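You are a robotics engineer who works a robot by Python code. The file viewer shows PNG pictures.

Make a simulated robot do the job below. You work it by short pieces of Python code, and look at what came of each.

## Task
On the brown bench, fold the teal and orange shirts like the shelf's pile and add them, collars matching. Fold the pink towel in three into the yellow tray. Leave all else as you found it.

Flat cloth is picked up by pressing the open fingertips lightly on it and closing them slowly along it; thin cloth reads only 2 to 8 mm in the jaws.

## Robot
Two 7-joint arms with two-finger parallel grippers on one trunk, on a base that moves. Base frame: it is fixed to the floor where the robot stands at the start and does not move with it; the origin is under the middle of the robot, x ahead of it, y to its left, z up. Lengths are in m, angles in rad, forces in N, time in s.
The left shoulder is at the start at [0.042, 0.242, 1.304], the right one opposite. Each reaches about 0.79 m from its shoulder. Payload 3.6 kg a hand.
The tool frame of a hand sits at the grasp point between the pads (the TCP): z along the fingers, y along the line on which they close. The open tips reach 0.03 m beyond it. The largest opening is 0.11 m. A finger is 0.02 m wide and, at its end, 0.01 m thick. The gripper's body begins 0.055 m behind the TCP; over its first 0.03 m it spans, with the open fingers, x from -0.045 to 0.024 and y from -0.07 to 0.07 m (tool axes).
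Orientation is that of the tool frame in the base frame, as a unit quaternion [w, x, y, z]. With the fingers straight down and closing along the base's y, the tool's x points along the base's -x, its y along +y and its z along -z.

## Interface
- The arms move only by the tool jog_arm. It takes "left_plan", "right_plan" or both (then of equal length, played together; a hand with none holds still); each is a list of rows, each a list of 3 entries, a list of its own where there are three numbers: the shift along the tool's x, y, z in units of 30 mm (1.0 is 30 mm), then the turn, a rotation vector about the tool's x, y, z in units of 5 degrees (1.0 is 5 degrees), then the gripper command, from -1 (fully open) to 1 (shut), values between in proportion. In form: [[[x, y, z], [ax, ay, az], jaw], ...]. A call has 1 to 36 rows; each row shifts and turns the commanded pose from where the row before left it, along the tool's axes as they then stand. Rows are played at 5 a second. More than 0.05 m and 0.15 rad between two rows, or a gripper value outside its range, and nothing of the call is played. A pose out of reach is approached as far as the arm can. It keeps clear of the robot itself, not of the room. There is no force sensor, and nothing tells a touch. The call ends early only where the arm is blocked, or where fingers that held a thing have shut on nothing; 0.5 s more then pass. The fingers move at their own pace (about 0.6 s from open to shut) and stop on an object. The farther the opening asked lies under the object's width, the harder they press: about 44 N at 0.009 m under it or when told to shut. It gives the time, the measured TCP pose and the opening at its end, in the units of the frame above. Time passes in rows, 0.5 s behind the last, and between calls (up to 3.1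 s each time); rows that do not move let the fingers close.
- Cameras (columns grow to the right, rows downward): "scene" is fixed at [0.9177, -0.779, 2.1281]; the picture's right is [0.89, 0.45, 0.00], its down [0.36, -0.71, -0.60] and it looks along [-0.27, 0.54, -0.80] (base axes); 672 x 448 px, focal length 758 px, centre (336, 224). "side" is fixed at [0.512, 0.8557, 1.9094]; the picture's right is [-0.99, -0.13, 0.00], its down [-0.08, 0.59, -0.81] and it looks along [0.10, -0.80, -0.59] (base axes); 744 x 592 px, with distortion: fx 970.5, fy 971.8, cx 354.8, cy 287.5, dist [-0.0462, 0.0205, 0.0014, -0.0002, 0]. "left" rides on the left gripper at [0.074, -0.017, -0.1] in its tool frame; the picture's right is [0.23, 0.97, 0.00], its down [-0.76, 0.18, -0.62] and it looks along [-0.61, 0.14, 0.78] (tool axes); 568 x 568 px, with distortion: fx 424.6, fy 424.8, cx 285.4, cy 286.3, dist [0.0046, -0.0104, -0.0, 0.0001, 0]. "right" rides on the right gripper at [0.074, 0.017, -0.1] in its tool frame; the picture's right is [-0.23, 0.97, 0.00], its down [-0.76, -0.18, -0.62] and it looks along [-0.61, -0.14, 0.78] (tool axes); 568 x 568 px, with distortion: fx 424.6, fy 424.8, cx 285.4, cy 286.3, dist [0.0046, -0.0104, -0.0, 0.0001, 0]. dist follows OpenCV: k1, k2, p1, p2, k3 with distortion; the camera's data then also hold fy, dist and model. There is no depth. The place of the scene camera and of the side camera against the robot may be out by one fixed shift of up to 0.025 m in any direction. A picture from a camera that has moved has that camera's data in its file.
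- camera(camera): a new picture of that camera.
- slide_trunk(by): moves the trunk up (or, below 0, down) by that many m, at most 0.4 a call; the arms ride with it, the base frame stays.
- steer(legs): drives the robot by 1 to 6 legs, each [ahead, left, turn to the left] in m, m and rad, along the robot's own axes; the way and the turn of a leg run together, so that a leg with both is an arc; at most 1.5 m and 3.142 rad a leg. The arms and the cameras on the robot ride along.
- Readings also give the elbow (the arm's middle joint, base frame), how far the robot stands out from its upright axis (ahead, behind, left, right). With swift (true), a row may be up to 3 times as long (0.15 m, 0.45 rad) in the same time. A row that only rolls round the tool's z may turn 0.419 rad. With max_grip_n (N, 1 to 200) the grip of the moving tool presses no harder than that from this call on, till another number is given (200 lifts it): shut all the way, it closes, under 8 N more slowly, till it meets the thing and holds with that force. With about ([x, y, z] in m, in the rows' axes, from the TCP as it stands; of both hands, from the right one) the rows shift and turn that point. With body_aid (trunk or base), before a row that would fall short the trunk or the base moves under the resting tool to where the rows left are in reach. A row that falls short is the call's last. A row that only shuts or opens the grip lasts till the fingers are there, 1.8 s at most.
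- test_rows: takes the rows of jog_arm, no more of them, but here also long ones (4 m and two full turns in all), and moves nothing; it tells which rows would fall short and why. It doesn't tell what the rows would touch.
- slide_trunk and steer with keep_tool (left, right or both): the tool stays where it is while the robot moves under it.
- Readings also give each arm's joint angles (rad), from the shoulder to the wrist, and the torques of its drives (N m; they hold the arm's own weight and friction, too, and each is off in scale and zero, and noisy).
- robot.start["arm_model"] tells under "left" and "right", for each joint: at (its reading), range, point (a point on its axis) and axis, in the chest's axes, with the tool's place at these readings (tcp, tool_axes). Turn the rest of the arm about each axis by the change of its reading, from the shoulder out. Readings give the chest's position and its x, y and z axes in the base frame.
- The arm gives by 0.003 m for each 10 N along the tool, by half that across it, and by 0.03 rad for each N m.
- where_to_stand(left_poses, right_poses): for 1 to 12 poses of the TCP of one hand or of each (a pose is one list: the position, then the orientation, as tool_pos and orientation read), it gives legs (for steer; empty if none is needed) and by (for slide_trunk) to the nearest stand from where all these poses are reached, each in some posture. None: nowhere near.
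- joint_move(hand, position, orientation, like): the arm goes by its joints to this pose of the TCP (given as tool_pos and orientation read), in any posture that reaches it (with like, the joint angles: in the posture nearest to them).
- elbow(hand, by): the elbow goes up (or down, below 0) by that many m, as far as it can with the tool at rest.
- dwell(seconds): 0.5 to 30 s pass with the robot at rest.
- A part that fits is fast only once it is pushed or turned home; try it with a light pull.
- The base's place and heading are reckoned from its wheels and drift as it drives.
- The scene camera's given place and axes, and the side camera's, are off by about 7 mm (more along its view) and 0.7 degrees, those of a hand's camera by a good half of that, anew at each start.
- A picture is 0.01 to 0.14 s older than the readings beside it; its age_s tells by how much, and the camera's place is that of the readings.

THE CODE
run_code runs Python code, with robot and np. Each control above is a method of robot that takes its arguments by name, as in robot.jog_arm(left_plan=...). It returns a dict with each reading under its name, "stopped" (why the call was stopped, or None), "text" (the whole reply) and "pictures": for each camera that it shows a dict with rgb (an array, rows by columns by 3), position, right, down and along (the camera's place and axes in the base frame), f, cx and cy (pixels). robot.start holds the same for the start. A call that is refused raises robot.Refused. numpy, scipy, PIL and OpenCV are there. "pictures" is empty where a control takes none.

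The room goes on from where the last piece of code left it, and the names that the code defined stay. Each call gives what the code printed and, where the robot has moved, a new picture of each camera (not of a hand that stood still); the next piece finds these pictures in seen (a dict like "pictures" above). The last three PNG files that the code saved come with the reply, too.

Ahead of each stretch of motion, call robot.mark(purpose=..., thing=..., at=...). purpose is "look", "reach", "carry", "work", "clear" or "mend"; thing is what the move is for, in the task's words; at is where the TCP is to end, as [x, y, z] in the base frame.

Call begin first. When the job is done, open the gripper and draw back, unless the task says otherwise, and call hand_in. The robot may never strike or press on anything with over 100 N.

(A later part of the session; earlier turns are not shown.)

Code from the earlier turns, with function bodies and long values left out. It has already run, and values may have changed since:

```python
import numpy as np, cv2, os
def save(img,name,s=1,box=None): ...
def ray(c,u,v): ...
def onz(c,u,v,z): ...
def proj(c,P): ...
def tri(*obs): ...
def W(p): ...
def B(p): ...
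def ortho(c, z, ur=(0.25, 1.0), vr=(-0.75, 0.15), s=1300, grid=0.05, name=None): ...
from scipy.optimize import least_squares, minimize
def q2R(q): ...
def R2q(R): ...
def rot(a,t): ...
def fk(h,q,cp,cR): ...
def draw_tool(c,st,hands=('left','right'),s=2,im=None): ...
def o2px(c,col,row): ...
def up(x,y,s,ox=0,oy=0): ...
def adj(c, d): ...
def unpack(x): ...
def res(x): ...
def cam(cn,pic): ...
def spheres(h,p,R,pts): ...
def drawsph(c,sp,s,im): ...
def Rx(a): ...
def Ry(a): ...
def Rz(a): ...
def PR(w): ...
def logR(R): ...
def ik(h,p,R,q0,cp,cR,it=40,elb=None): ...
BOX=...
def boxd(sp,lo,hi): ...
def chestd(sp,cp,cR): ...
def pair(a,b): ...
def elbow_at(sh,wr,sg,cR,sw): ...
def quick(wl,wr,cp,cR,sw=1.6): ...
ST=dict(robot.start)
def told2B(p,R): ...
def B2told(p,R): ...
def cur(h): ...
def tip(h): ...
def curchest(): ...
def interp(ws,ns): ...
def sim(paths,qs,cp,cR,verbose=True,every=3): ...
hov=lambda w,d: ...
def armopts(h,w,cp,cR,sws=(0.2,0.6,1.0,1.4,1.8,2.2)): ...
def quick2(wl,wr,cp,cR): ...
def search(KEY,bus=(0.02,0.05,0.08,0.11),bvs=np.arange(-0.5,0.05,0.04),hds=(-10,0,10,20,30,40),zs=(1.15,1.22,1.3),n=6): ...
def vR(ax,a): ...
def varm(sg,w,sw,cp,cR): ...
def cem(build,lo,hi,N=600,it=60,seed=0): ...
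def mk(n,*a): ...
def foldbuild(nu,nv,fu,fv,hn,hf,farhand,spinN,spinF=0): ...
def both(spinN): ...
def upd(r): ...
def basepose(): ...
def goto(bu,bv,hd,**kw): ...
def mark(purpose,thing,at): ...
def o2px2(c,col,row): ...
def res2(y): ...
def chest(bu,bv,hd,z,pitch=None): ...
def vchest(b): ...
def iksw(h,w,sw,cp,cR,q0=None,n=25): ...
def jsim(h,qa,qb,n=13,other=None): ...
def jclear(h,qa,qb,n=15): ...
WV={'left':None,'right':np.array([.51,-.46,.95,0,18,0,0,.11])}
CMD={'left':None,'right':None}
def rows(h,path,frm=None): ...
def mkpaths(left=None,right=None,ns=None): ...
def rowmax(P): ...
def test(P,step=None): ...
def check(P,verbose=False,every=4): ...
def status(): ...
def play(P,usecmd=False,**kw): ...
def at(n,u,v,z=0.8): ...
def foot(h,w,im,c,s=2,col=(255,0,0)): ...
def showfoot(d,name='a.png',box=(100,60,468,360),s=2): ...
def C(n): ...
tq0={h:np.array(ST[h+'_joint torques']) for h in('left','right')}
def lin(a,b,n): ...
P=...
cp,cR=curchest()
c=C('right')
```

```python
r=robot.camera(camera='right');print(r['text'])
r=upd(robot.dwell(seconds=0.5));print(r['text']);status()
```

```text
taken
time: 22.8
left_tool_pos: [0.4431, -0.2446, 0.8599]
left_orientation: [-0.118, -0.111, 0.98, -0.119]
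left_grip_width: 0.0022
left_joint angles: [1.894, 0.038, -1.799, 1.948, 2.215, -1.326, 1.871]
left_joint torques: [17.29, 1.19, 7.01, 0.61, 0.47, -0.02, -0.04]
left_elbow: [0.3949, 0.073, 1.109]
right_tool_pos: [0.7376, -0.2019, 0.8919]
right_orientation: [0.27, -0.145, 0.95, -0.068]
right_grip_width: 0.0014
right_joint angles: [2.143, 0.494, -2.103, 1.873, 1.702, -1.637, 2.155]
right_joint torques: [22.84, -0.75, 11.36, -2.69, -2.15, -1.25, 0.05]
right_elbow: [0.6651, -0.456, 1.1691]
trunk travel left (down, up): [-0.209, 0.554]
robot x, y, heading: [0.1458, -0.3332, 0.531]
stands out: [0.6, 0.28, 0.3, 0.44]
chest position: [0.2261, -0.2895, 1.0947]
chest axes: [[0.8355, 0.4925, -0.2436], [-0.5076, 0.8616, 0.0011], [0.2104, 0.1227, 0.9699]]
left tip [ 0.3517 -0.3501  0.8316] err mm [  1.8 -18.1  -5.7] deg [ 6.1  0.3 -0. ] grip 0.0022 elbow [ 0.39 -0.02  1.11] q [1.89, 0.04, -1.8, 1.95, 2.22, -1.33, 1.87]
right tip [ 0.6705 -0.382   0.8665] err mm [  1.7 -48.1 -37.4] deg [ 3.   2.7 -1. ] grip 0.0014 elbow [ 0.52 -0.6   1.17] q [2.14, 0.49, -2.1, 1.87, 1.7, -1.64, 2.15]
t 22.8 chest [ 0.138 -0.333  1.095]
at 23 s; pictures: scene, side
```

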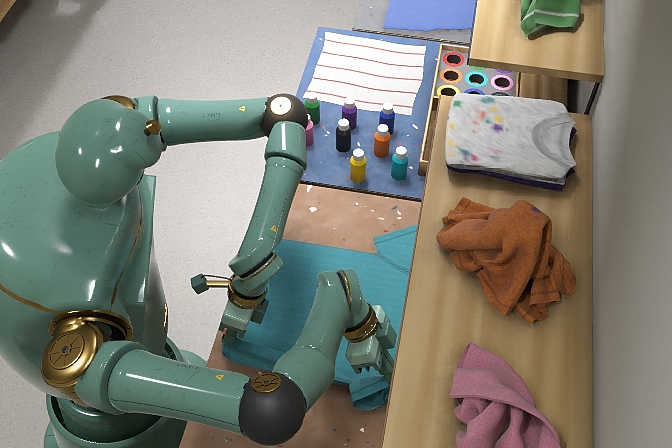

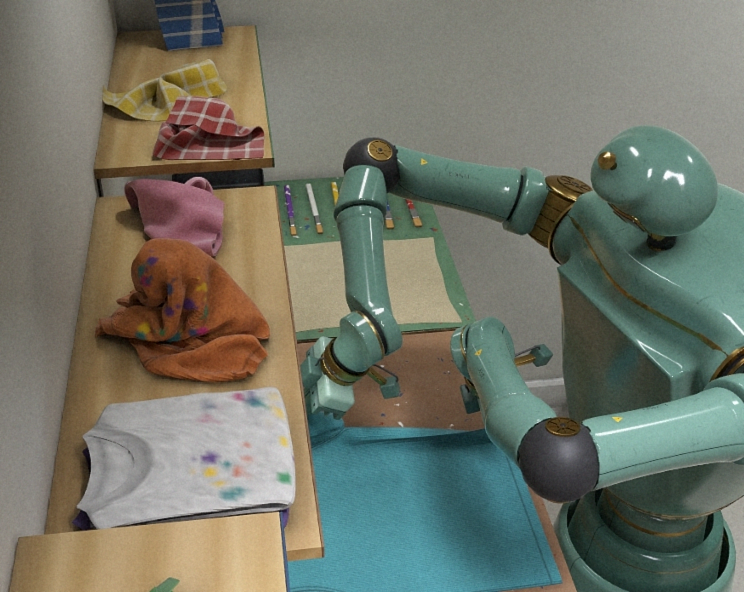

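```python
def resync(h,head=None):
    p,R=cur(h);w=WV[h].copy();w[:3]=tip(h)
    def f(a):
        ww=w.copy();ww[3:6]=a;return logR(PR(ww)[1]@R.T)
    w[3:6]=least_squares(f,w[3:6]).x;WV[h]=w;CMD[h]=None
resync('left');resync('right');print(WV)
def tq(): print('tq',ST['left_joint torques'],ST['right_joint torques'])
w=WV['right'].copy();w[1]+=0.012;w[2]-=0.018
r=play(mkpaths(None,[w],[4]));tq()
```

```text
{'left': array([  0.35167873,  -0.35013442,   0.83158374,   0.02847966, -15.25325792, -11.94690832,   0.        ,   0.        ]), 'right': array([  0.67045569,  -0.38202009,   0.86654657,  -0.43981584,  30.1640138 , -12.18440983,   0.        ,   0.        ])}
left tip [ 0.3505 -0.3501  0.8316] err mm [-1.1 -0.  -0. ] deg [0. 0. 0.] grip 0.0022 elbow [ 0.39 -0.02  1.11] q [1.89, 0.04, -1.8, 1.95, 2.22, -1.33, 1.87]
right tip [ 0.6697 -0.3696  0.8531] err mm [-0.9  0.5  4.5] deg [-0.1 -0.2  0. ] grip 0.0014 elbow [ 0.53 -0.59  1.16] q [2.11, 0.45, -2.11, 1.84, 1.68, -1.63, 2.18]
t 24.0 chest [ 0.137 -0.333  1.095]
tq [17.57, 1.75, 6.72, 0.94, 0.54, 0.0, 0.0] [17.57, -0.61, 7.54, -1.03, -0.76, -0.3, 0.11]
at 24 s; pictures: scene, right, side
```

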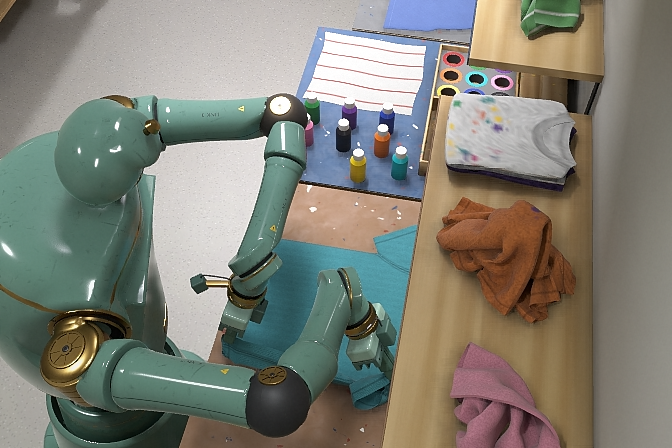

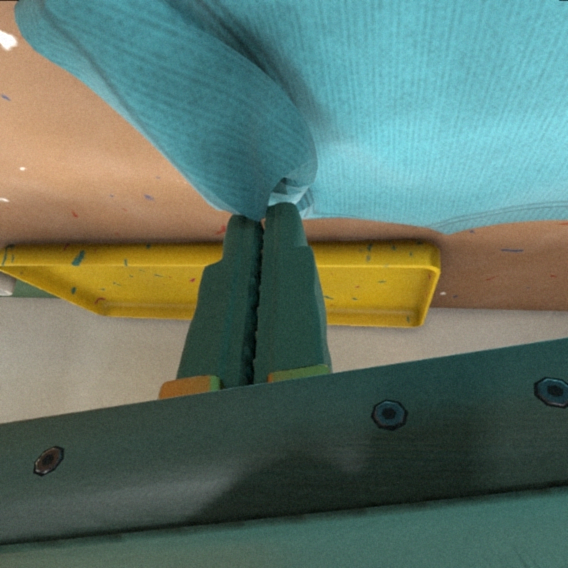

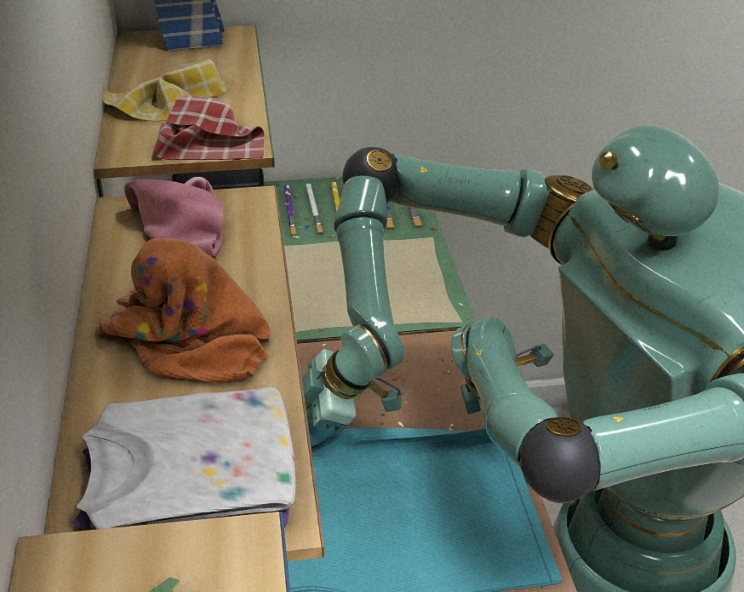

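```python
def avg(n,k=6):
    return np.mean([robot.camera(camera=n)['pictures'][n]['rgb'].astype(float) for i in range(k)],0)
def enh(im,g=0.7): return (255*(np.clip(im,0,255)/255)**g).astype('u1')
a=enh(avg('scene'));save(a,'a.png',10,(335,360,405,430))
b=enh(avg('right'));save(b,'b.png',4,(150,60,390,260))
```

```text
at 24 s; pictures: a.png, b.png
```

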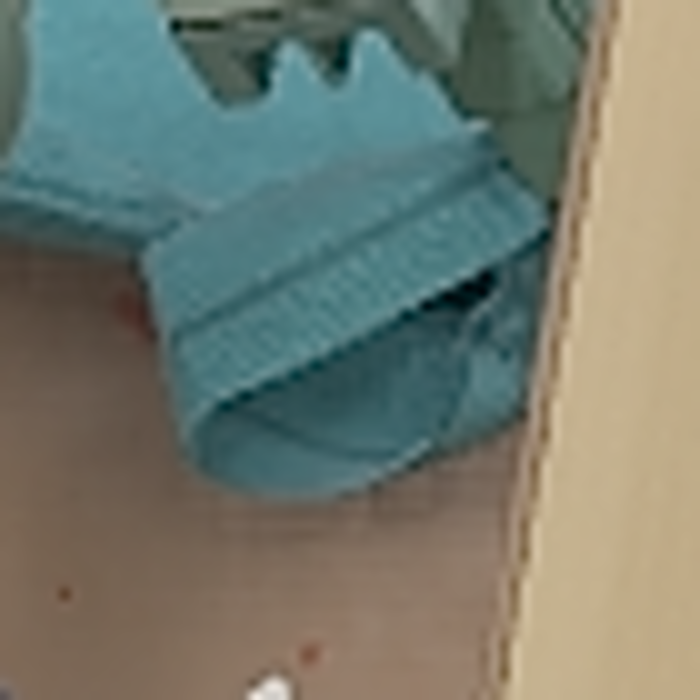

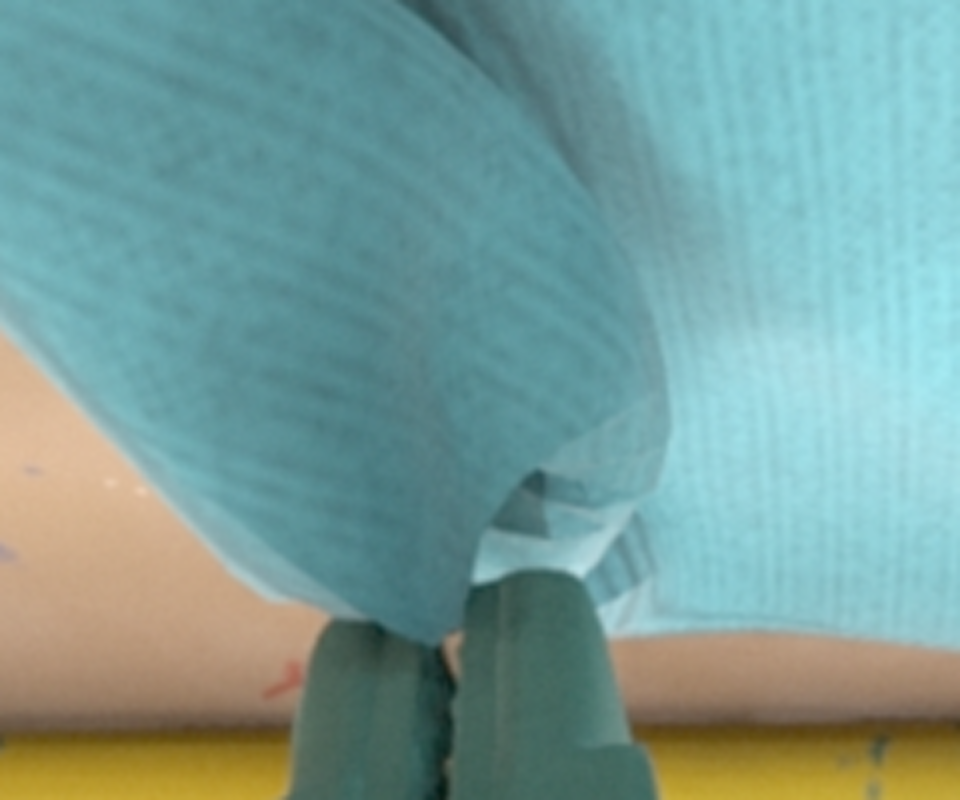

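```python
resync('left');resync('right')
mark('mend','teal shirt',[.655,-.46,.88])
P=mkpaths([[.350,-.380,.815,0,-15,0,0,0]],[[.668,-.455,.852,0,30,0,0,0]],[8])
check(P);r=play(P);tq()
```

```text
close: {('left', 'chest'): (0.006, 6), 'pair': (0.056, 0)}
left tip [ 0.349  -0.3803  0.8163] err mm [-1.1 -0.2  1.3] deg [-0.3 -0.1 -0.1] grip 0.0022 elbow [ 0.4  -0.11  1.13] q [1.96, -0.23, -1.87, 1.75, 2.34, -1.44, 1.97]
right tip [ 0.6671 -0.4469  0.848 ] err mm [-0.6  7.5 -3.9] deg [1.1 0.7 0.3] grip 0.0018 elbow [ 0.49 -0.72  1.14] q [2.09, 0.88, -2.08, 2.07, 1.44, -1.4, 2.02]
t 26.7 chest [ 0.138 -0.331  1.095]
tq [16.12, 2.0, 6.25, 0.35, 0.24, 0.02, -0.09] [17.76, 4.54, 6.68, -3.57, -1.63, -3.77, -0.12]
at 27 s; pictures: scene, right, left, side
```

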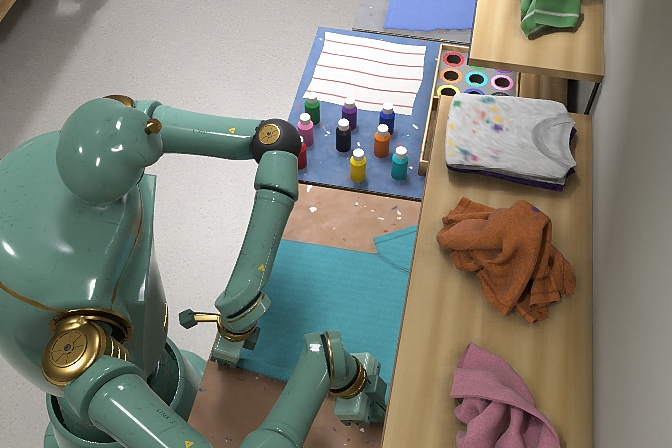

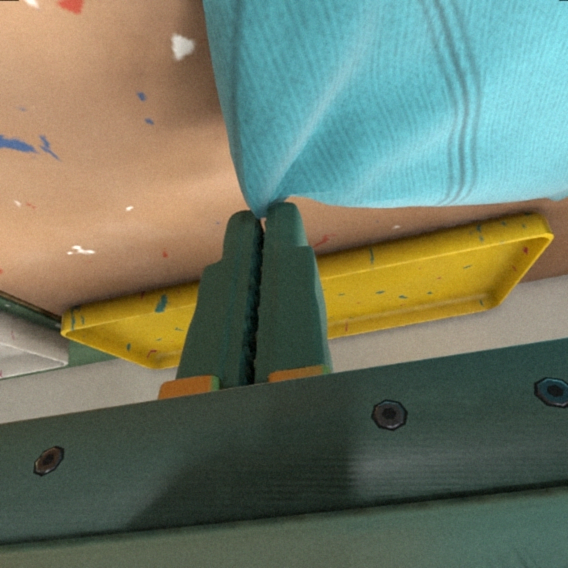

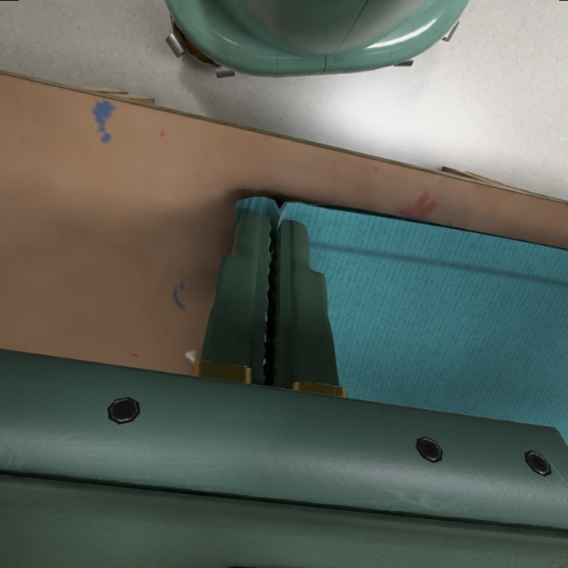

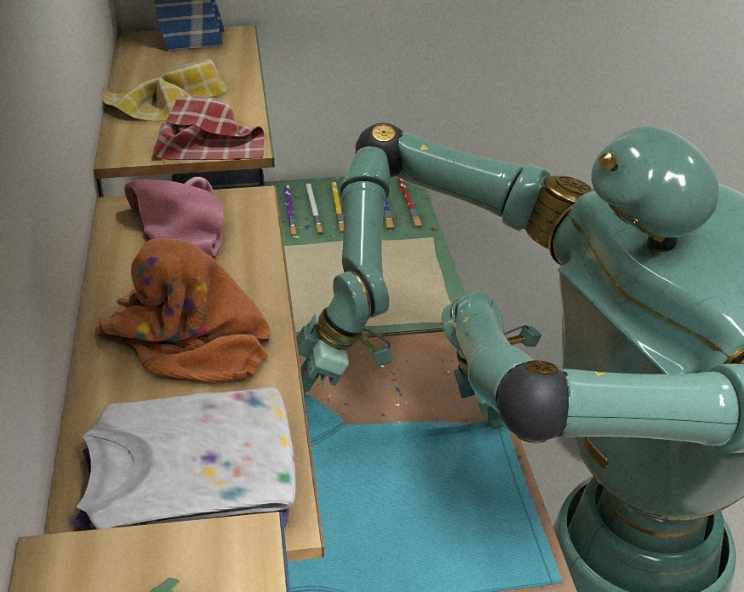

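```python
def gfeat(h,q,cR):
    p,R,pts,ax=fk(h,q,np.zeros(3),cR);g=np.array([0,0,9.81]);Fm=[]
    def col(P,n): 
        c=np.zeros(7);c[:n]=np.cross(ax[:n],P-pts[:n])@g;return c
    Fm=[col(pts[3],3),col(pts[5],5),np.cross(ax,R[:,2])@g,np.cross(ax,R[:,0])@g]
    c=np.zeros(7);c[:5]=np.cross(ax[:5],ax[5])@g;Fm.append(c)
    return np.array(Fm).T
ca=lambda a:np.array(a).T
c0=ca(robot.start['chest axes']);c1=ca([[0.836,0.4926,-0.2418],[-0.5076,0.8616,0.0001],[0.2084,0.1226,0.9703]])
GD={'left':[([1.995,0.358,-1.587,1.082,2.674,-2.32,1.606],c0,[23.1,0.79,5.44,-0.46,-0.07,0,-0.04]),([2.375,0.499,-1.806,1.457,2.747,-2.075,1.623],c1,[19.97,0.1,6.3,-1.2,-0.15,0.02,-0.1]),([1.99,-0.25,-1.84,1.72,2.4,-1.46,1.97],c1,[15.87,2.38,6.56,-0.04,0.15,0.01,-0.05]),([1.89,0.04,-1.8,1.95,2.21,-1.33,1.87],c1,[17.45,1.75,6.67,0.75,0.46,-0.02,-0.01])],
'right':[([-0.143,2.358,0.78,1.941,-1.36,2.018,-3.007],c0,[7.1,4.95,4.1,-4.1,-0.02,0.2,0.05]),([0.295,2.334,0.667,2.11,-1.232,2.011,-2.978],c1,[4.13,4.48,3.16,-4.67,0.06,0.11,0.1]),([2.665,0.895,-2.203,2.48,2.073,-1.529,2.178],c1,[8.52,-4.23,4.53,-2.08,-0.23,0.02,0.04]),([2.12,0.92,-2.17,2.07,1.37,-1.33,1.99],c1,[12.61,-1.49,6.48,-0.15,-0.41,0.04,0.05])]}
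SIG=np.array([.8,.8,.5,.4,.12,.08,.06]);GP={}
def fitg():
    for h in GD:
        A=np.vstack([np.c_[gfeat(h,q,c),np.eye(7)]/SIG[:,None] for q,c,t in GD[h]]+[np.c_[np.zeros((7,5)),np.diag(1/SIG)]]);b=np.concatenate([np.array(t)/SIG for q,c,t in GD[h]]+[np.zeros(7)])
        GP[h]=np.linalg.lstsq(A,b,rcond=None)[0];print(h,GP[h].round(2),'rms',np.std(A@GP[h]-b).round(2))
fitg()
def force(h,q=None,t=None):
    q=ST[h+'_joint angles'] if q is None else q;t=np.array(ST[h+'_joint torques'] if t is None else t)
    cp,cR=curchest();p,R,pts,ax=fk(h,q,cp,cR);J=np.cross(ax,p+0.028*R[:,2]-pts)
    d=t-np.c_[gfeat(h,q,cR),np.eye(7)]@GP[h];f=np.linalg.lstsq(J/SIG[:,None],d/SIG,rcond=None)[0]
    return (-f).round(1)  # force of the world on the fingertip, bench axes
def forces(): print('F left',force('left'),'right',force('right'))
forces()
print('blocked',force('right',[2.143,0.494,-2.103,1.873,1.702,-1.637,2.155],[22.7,-1.45,11.5,-2.7,-2.08,-1.26,0.04]))
print('lowered',force('right',[2.11,0.45,-2.11,1.84,1.68,-1.63,2.18],[17.57,-0.61,7.54,-1.03,-0.76,-0.3,0.11]))
print('pressed',force('right',[2.0,0.9,-2.13,2.04,1.27,-1.34,2.04],tq0['right']+[-4.57,-0.7,-3.13,1.32,1.12,0.76,0.05]))
b=enh(avg('right'));save(b,'b.png',2.5,(100,0,568,300))
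```

```text
left [ 4.12  2.04  0.08 -0.01  0.02  0.54  0.97 -0.36  0.74 -0.02 -0.02 -0.04] rms 0.9
right [ 2.46  2.02  0.06  0.01  0.01  0.01 -0.24 -0.08  0.14 -0.09  0.06  0.05] rms 0.44
F left [0.7 0.1 1.6] right [  1.3  19.  -16.4]
blocked [  0.5  -2.2 -17.3]
lowered [ 0.9 -1.3 -5. ]
pressed [ 0.7 -2.1  9.8]
at 27 s; pictures: b.png
```

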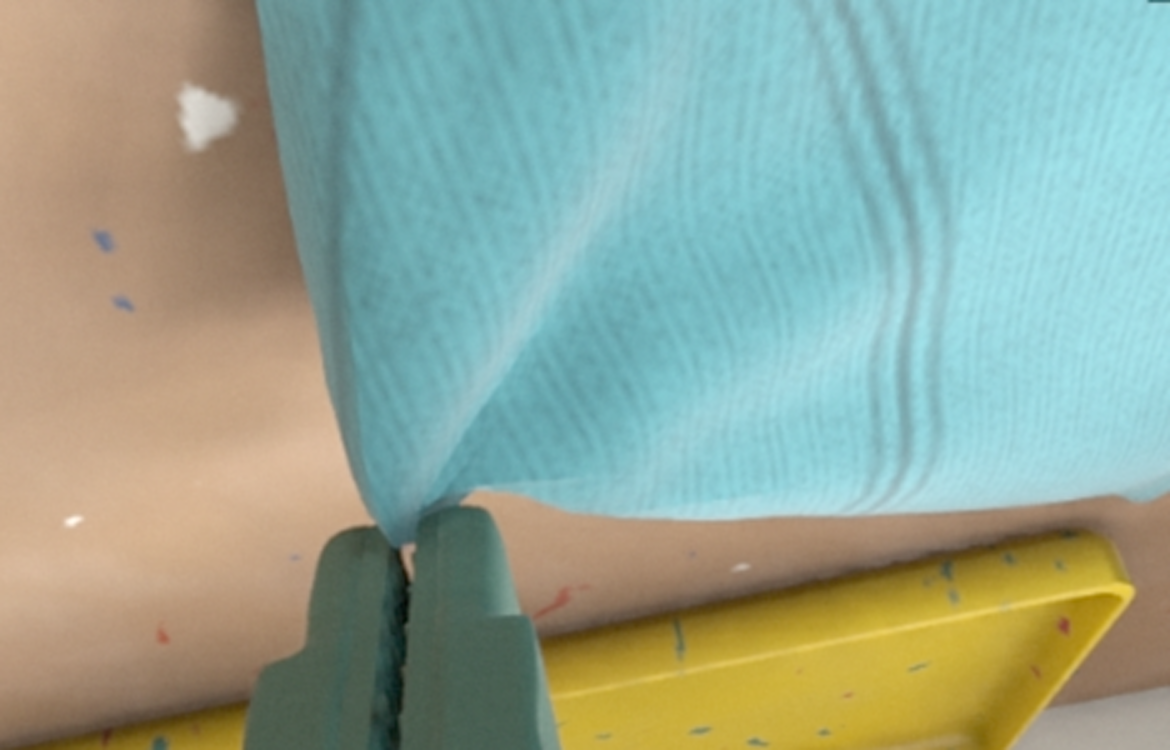

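```python
def anchor(h='right'):
    f=force(h);t=tip(h);return (t+f*(0.7995-t[2])/f[2]).round(3) if abs(f[2])>2 else None
w=WV['right'].copy();w[1]=-0.480;w[2]=0.826
r=play(mkpaths(None,[w],[6]),usecmd=True);forces();print(anchor())
```

```text
left tip [ 0.3487 -0.3794  0.8165] err mm [-1.4  0.7  1.5] deg [-0.3 -0.1 -0.1] grip 0.0022 elbow [ 0.4  -0.11  1.12] q [1.96, -0.23, -1.87, 1.75, 2.34, -1.44, 1.97]
right tip [ 0.6666 -0.4699  0.8271] err mm [-1.2  9.2  1.2] deg [1.8 0.3 0.5] grip 0.0022 elbow [ 0.48 -0.74  1.12] q [2.04, 0.96, -2.09, 2.09, 1.33, -1.34, 1.98]
t 28.3 chest [ 0.137 -0.331  1.095]
F left [ 0.4 -0.   0.6] right [ 0.8 23.  -6.6]
[ 0.67  -0.374  0.8  ]
at 28 s; pictures: scene, right, side
```

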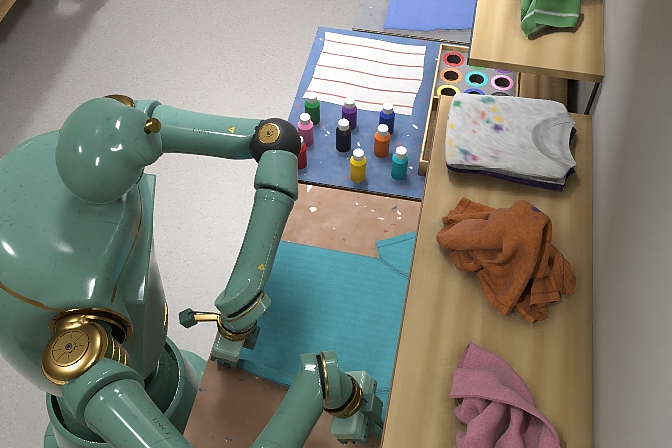

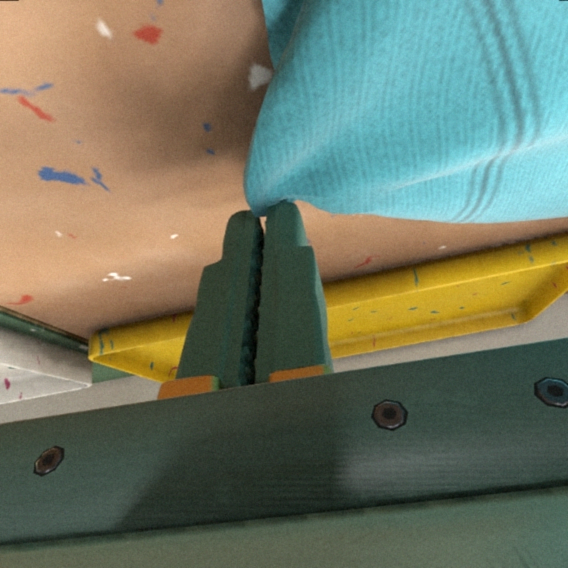

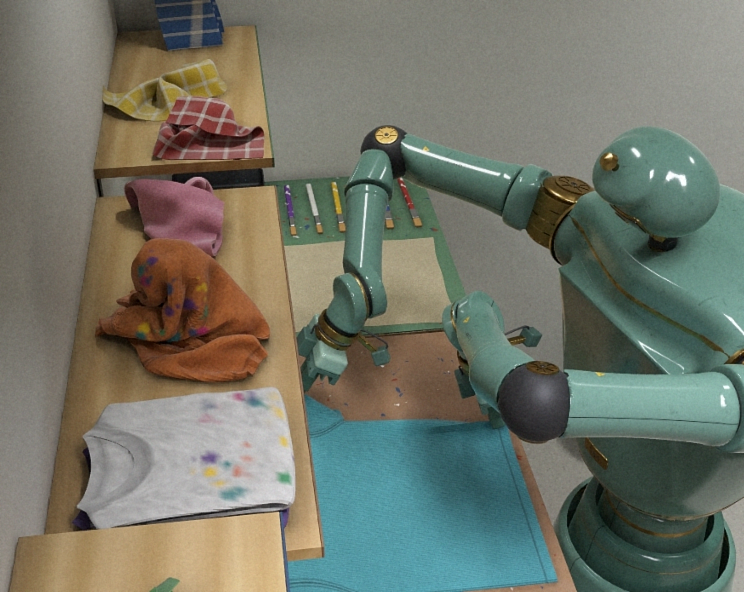

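```python
w=WV['right'].copy();w[1]=-0.428;w[2]=0.822
r=play(mkpaths(None,[w],[6]),usecmd=True);forces();print(anchor())
r=upd(robot.dwell(seconds=2));forces()
a=enh(avg('scene'));save(a,'a.png',8,(320,360,420,448))
```

```text
left tip [ 0.3479 -0.3812  0.8167] err mm [-2.2 -1.1  1.7] deg [-0.2 -0.2 -0.1] grip 0.0022 elbow [ 0.4  -0.11  1.12] q [1.96, -0.23, -1.87, 1.75, 2.34, -1.44, 1.97]
right tip [ 0.6663 -0.4275  0.8237] err mm [-1.6  0.6  1.8] deg [-0.1  0.3 -0.1] grip 0.0014 elbow [ 0.5  -0.69  1.13] q [2.03, 0.78, -2.09, 2.02, 1.39, -1.41, 2.1]
t 30.0 chest [ 0.136 -0.333  1.095]
F left [0.2 0.5 0.7] right [-1.  -0.7  0.8]
None
F left [0.5 0.1 1.3] right [-0.1 -0.3 -0.3]
at 32 s; pictures: scene, right, side, a.png
```

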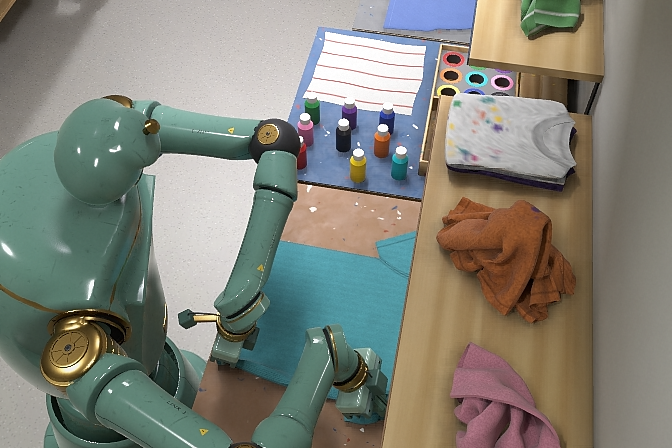

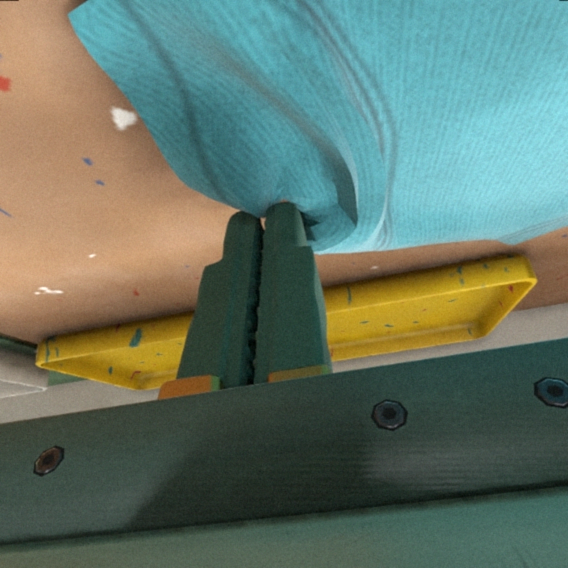

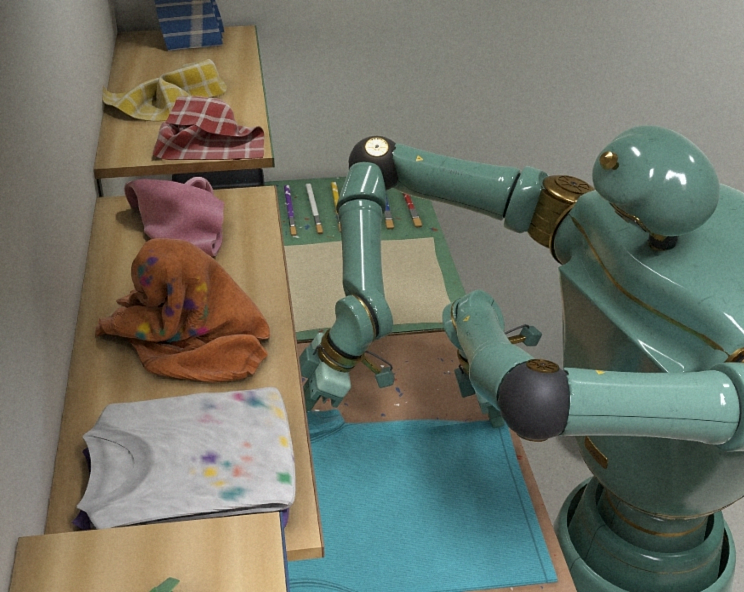

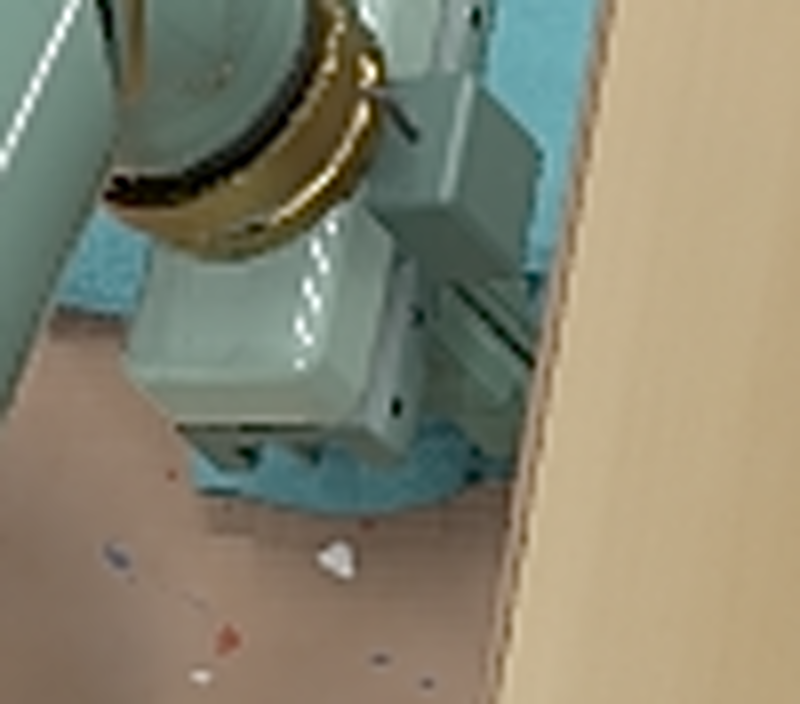

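```python
w=WV['right'].copy();w[1]=-0.415;w[2]=0.866
r=play(mkpaths(None,[w],[6]),usecmd=True);forces();print(anchor())
a=enh(avg('scene'));save(a,'a.png',8,(320,360,420,448))
```

```text
left tip [ 0.3487 -0.3808  0.8167] err mm [-1.4 -0.7  1.7] deg [-0.2 -0.2 -0.1] grip 0.0022 elbow [ 0.4  -0.11  1.12] q [1.96, -0.23, -1.87, 1.75, 2.35, -1.44, 1.97]
right tip [ 0.6684 -0.414   0.8643] err mm [ 0.6  1.1 -1.6] deg [-0.1  0.5 -0. ] grip 0.0014 elbow [ 0.5  -0.68  1.15] q [2.11, 0.76, -2.05, 2.02, 1.53, -1.47, 2.08]
t 33.5 chest [ 0.137 -0.333  1.095]
F left [0.3 0.2 0.3] right [ -0.1   0.8 -11.3]
[ 0.668 -0.409  0.8  ]
at 34 s; pictures: scene, right, side, a.png
```

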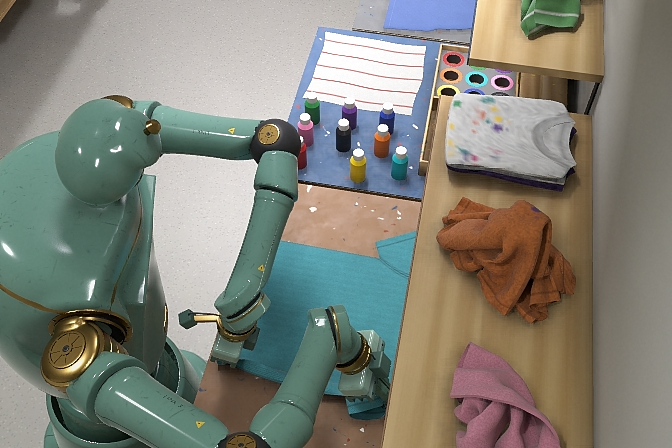

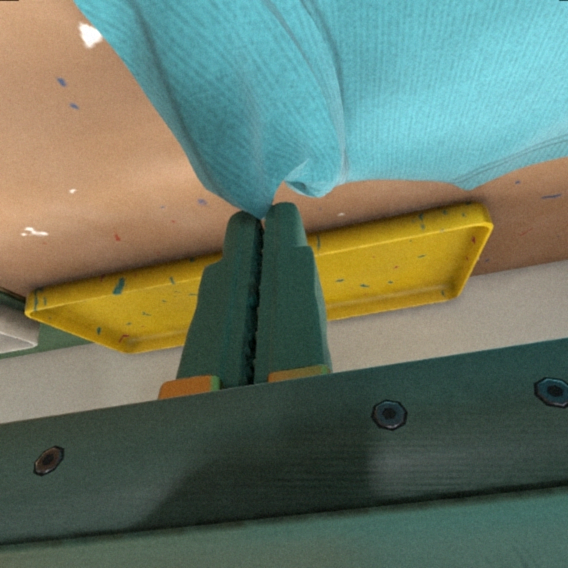

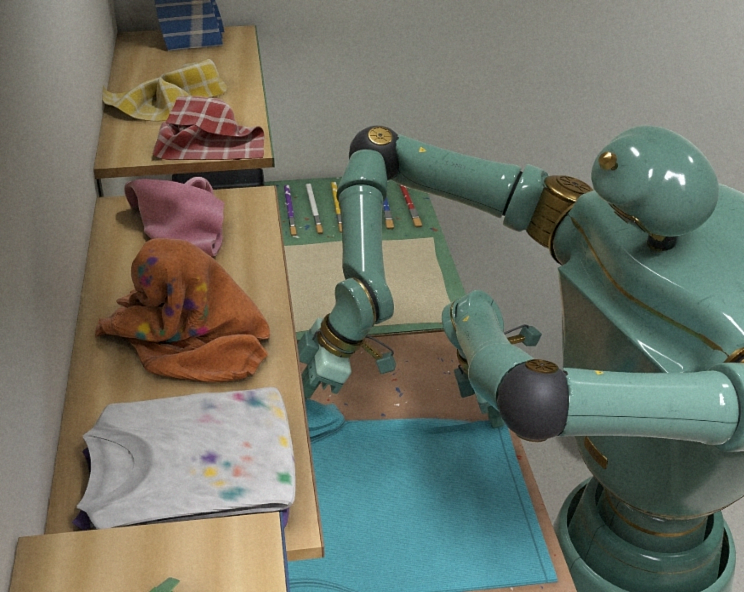

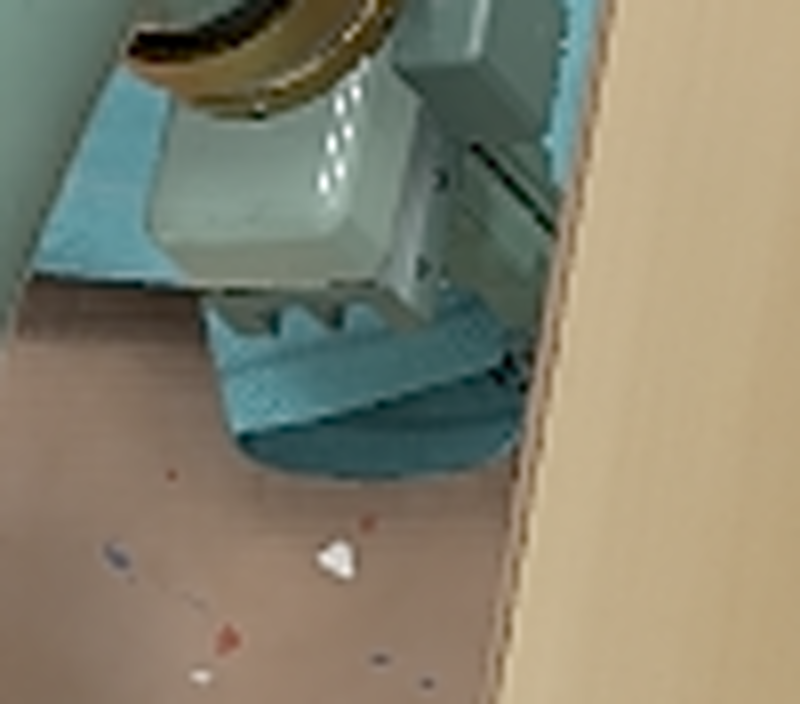

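```python
for z in(0.90,0.915,0.93):
    w=WV['right'].copy();w[1]=-0.410;w[2]=z
    r=play(mkpaths(None,[w],[6 if z==0.9 else 3]),usecmd=True);f=force('right');print(z,f,anchor())
    if r['stopped'] or abs(f[2])<10 or abs(f[2])>60: break
```

```text
STOPPED: stopped in row 6 (right hand): the held thing left the tool; the commanded pose is now the measured one
time: 35.3
left_tool_pos: [0.4482, -0.2814, 0.8456]
left_orientation: [-0.127, -0.124, 0.984, -0.018]
left_grip_width: 0.0022
left_joint angles: [1.957, -0.227, -1.866, 1.747, 2.344, -1.436, 1.972]
left_joint torques: [16.24, 1.76, 6.55, 0.09, 0.12, 0.05, -0.01]
left_elbow: [0.4221, -0.0049, 1.125]
right_tool_pos: [0.7418, -0.2346, 0.9285]
right_orientation: [0.257, -0.122, 0.958, 0.034]
right_grip_width: 0.0
right_joint angles: [2.185, 0.757, -2.018, 2.028, 1.628, -1.515, 2.066]
right_joint torques: [12.61, -1.45, 6.2, -1.55, -0.53, 0.05, 0.02]
right_elbow: [0.662, -0.538, 1.1678]
right joints allow a turn about the tool's z of: [0.873, -5.061]
trunk travel left (down, up): [-0.209, 0.554]
robot x, y, heading: [0.1458, -0.3332, 0.531]
stands out: [0.59, 0.28, 0.31, 0.51]
chest position: [0.2236, -0.2897, 1.0956]
chest axes: [[0.8362, 0.4926, -0.2411], [-0.5076, 0.8616, -0.0001], [0.2077, 0.1225, 0.9705]]
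stopped in row 6 (right hand): the held thing left the tool; the commanded pose is now the measured one
left tip [ 0.3477 -0.3811  0.8166] err mm [-2.5 -1.   1.6] deg [-0.2 -0.3 -0.1] grip 0.0022 elbow [ 0.4  -0.11  1.12] q [1.96, -0.23, -1.87, 1.75, 2.34, -1.44, 1.97]
right tip [ 0.6663 -0.4092  0.9025] err mm [-1.7  0.7  2.5] deg [ 0.1 -0.1  0.1] grip 0.0 elbow [ 0.5  -0.68  1.17] q [2.18, 0.76, -2.02, 2.03, 1.63, -1.52, 2.07]
t 35.3 chest [ 0.136 -0.333  1.096]
0.9 [-2.  -0.9  1.9] None
at 35 s; pictures: scene, right, side
```

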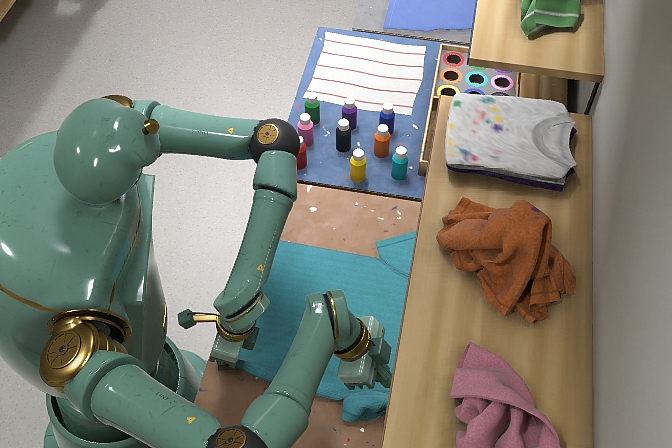

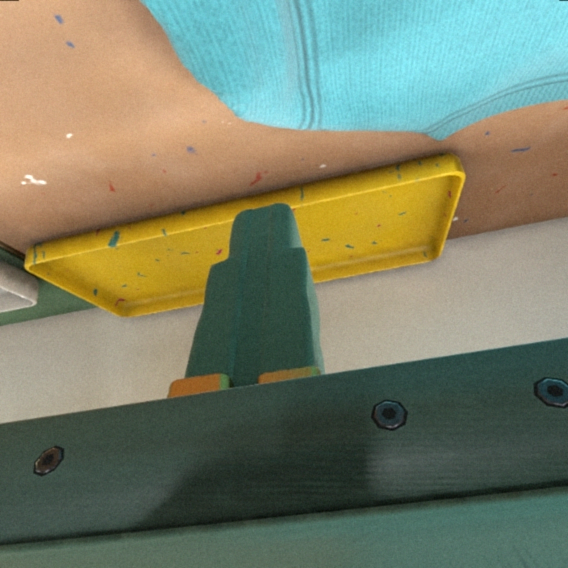

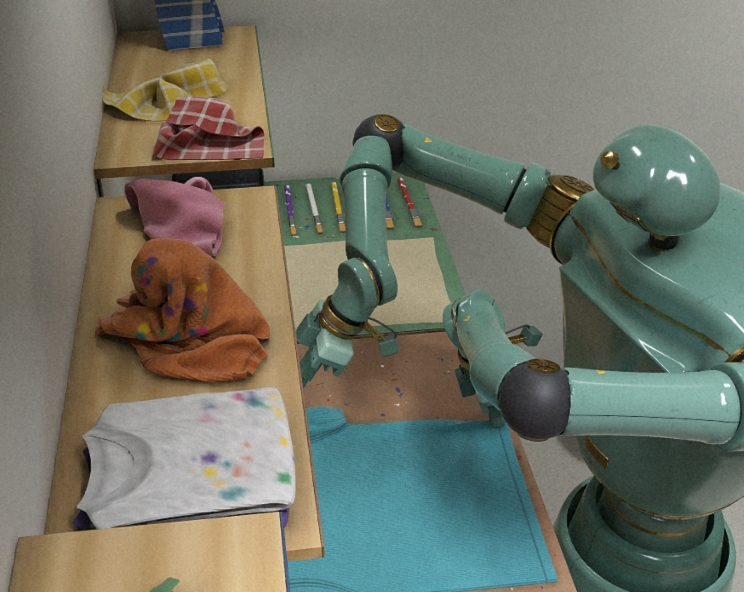

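```python
a=enh(avg('scene'));save(a,'a.png',10,(320,360,410,440))
b=enh(avg('right'),1.2);save(b,'b.png',3,(100,0,480,220))
c=enh(avg('side'));save(c,'c.png',10,(295,385,375,460))
```

```text
at 36 s; pictures: a.png, b.png, c.png
```

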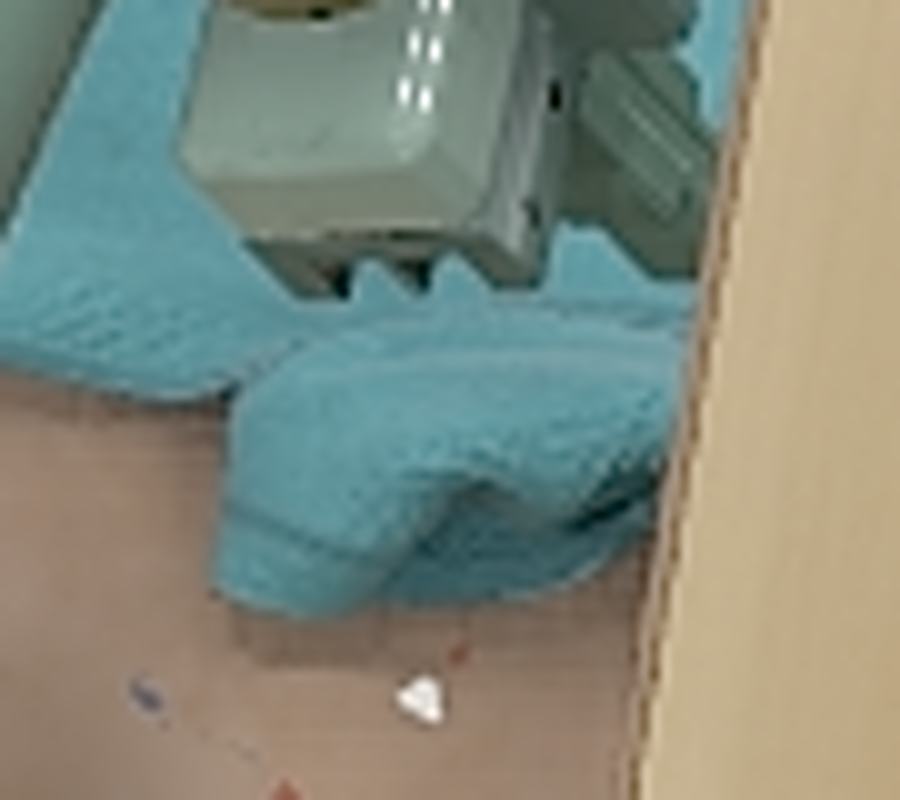

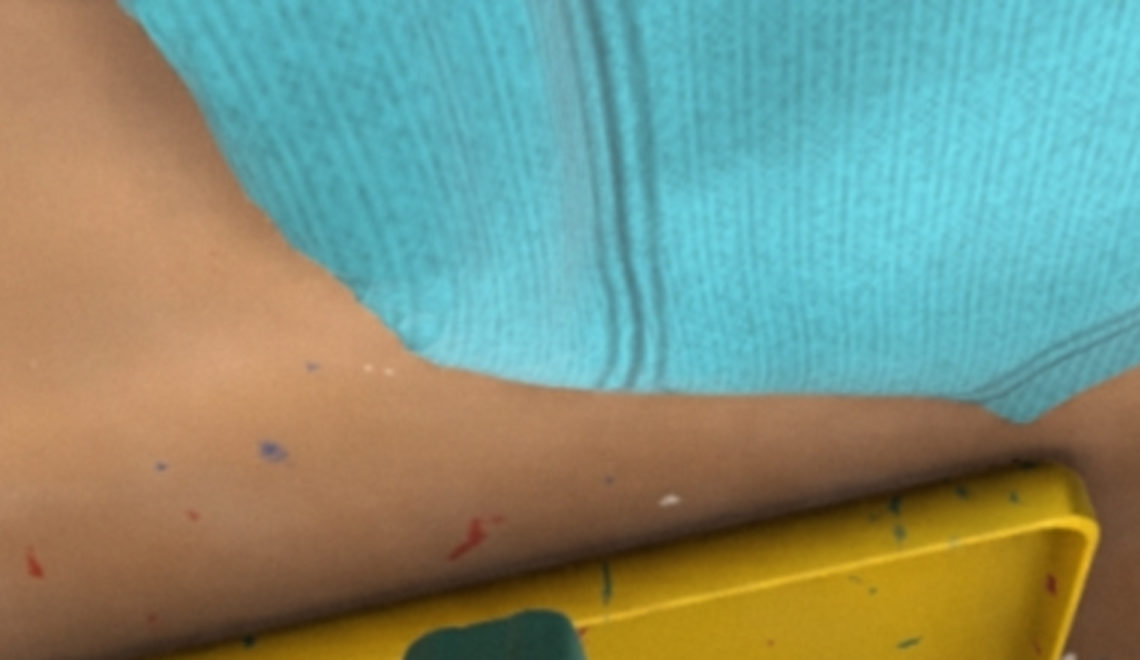

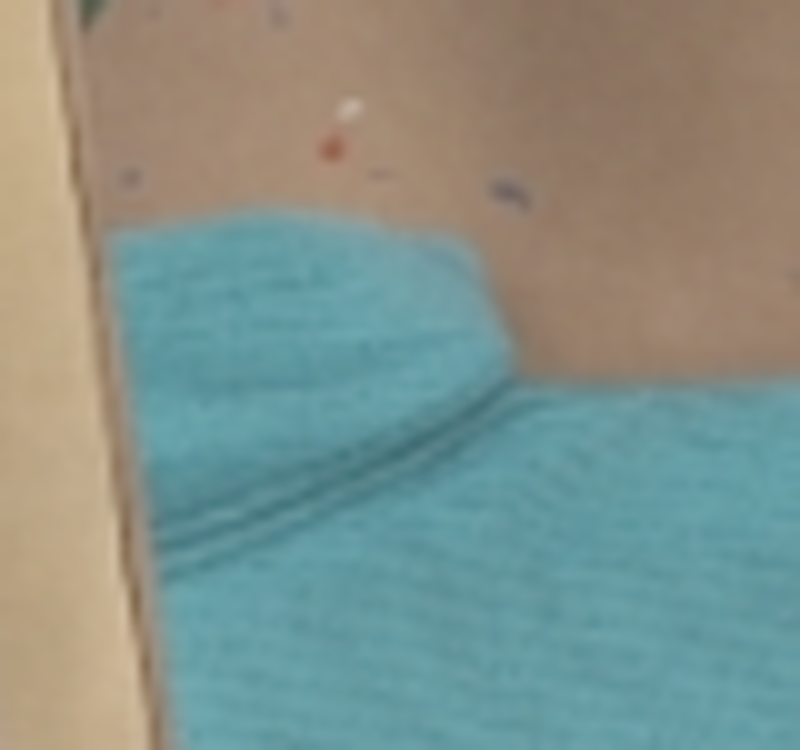

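```python
resync('right')
mark('mend','teal shirt',[.635,-.42,.834])
r=play(mkpaths(None,[[.645,-.420,.845,0,25,0,0,.055]],[5]));forces()
```

```text
left tip [ 0.3482 -0.3813  0.8166] err mm [-1.9 -1.2  1.6] deg [-0.2 -0.2 -0.1] grip 0.0022 elbow [ 0.4  -0.11  1.12] q [1.96, -0.23, -1.87, 1.75, 2.34, -1.44, 1.97]
right tip [ 0.6458 -0.4196  0.844 ] err mm [ 0.8  0.4 -1. ] deg [ 0.1 -0.  -0. ] grip 0.0547 elbow [ 0.5  -0.69  1.14] q [2.08, 0.78, -2.05, 2.05, 1.56, -1.46, 2.08]
t 37.1 chest [ 0.136 -0.333  1.095]
F left [ 0.6 -0.2  0.8] right [-0.9 -0.1  0.1]
at 37 s; pictures: scene, right, side
```

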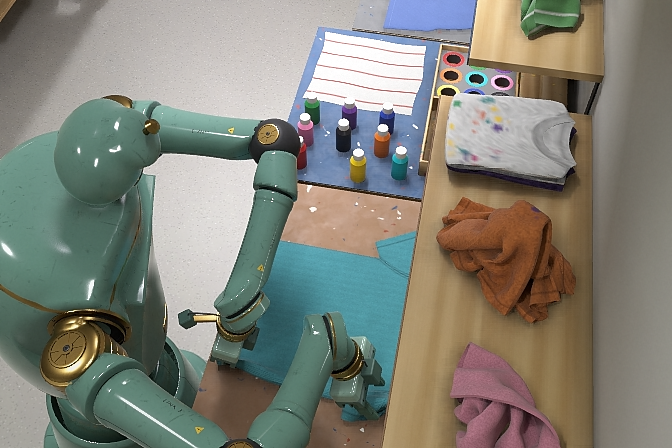

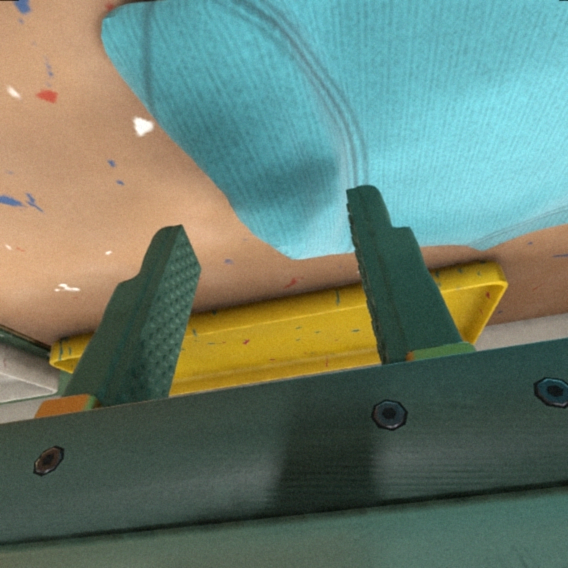

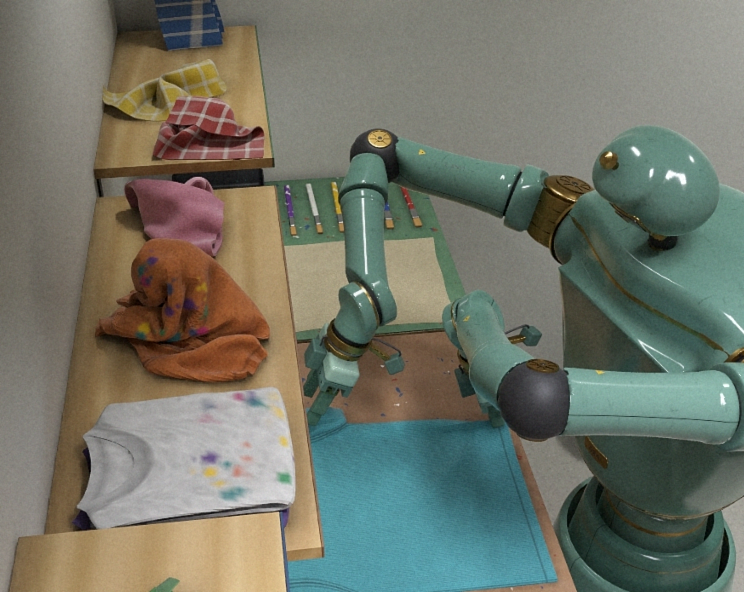

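```python
for p in((103,40),(160,120),(230,200),(292,258),(362,170),(310,60)): print(p,at('right',*p,0.802),at('right',*p,0.815))
showfoot({'right':[.652,-.414,.808,0,25,0,0,.055]},box=(50,0,450,300))
```

```text
(103, 40) [ 0.5933 -0.453   0.802 ] [ 0.5863 -0.4473  0.815 ]
(160, 120) [ 0.6246 -0.4506  0.802 ] [ 0.6143 -0.4451  0.815 ]
(230, 200) [ 0.6752 -0.4413  0.802 ] [ 0.6597 -0.4368  0.815 ]
(292, 258) [ 0.7371 -0.4242  0.802 ] [ 0.7152 -0.4214  0.815 ]
(362, 170) [ 0.6749 -0.3805  0.802 ] [ 0.6595 -0.3822  0.815 ]
(310, 60) [ 0.6168 -0.3947  0.802 ] [ 0.6073 -0.3949  0.815 ]
at 37 s; pictures: a.png
```

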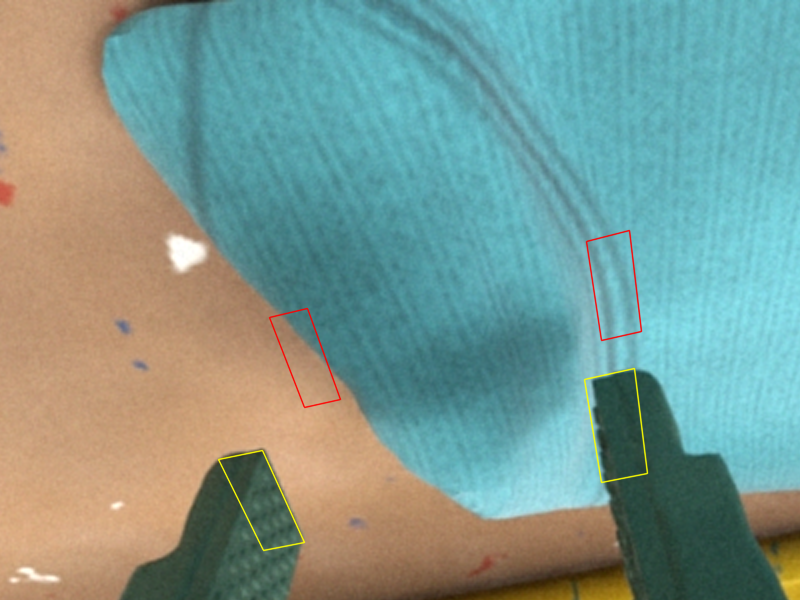

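```python
g=[.650,-.418,.8075,0,25,0,0,.058]
P=mkpaths(None,[g],[4]);a=lin(g,[.650,-.414,.8075,0,25,0,0,.005],7)
P['right']=np.vstack([P['right'],a,a[-1:],lin([.650,-.414,.8075,0,25,0,0,0],[.650,-.414,.816,0,25,0,0,0],2)])
r=play(P,usecmd=True);forces()
```

```text
left tip [ 0.3482 -0.3811  0.8167] err mm [-1.8 -1.   1.7] deg [-0.2 -0.2 -0.1] grip 0.0022 elbow [ 0.4  -0.11  1.12] q [1.96, -0.23, -1.87, 1.75, 2.34, -1.44, 1.97]
right tip [ 0.6508 -0.4132  0.814 ] err mm [ 0.9  0.8 -1.9] deg [ 0.1  0.3 -0. ] grip 0.0068 elbow [ 0.51 -0.68  1.12] q [1.99, 0.75, -2.05, 2.0, 1.49, -1.42, 2.08]
t 41.3 chest [ 0.137 -0.333  1.095]
F left [0.3 0.  0.5] right [-0.1  1.  -1.7]
at 41 s; pictures: scene, right, side
```

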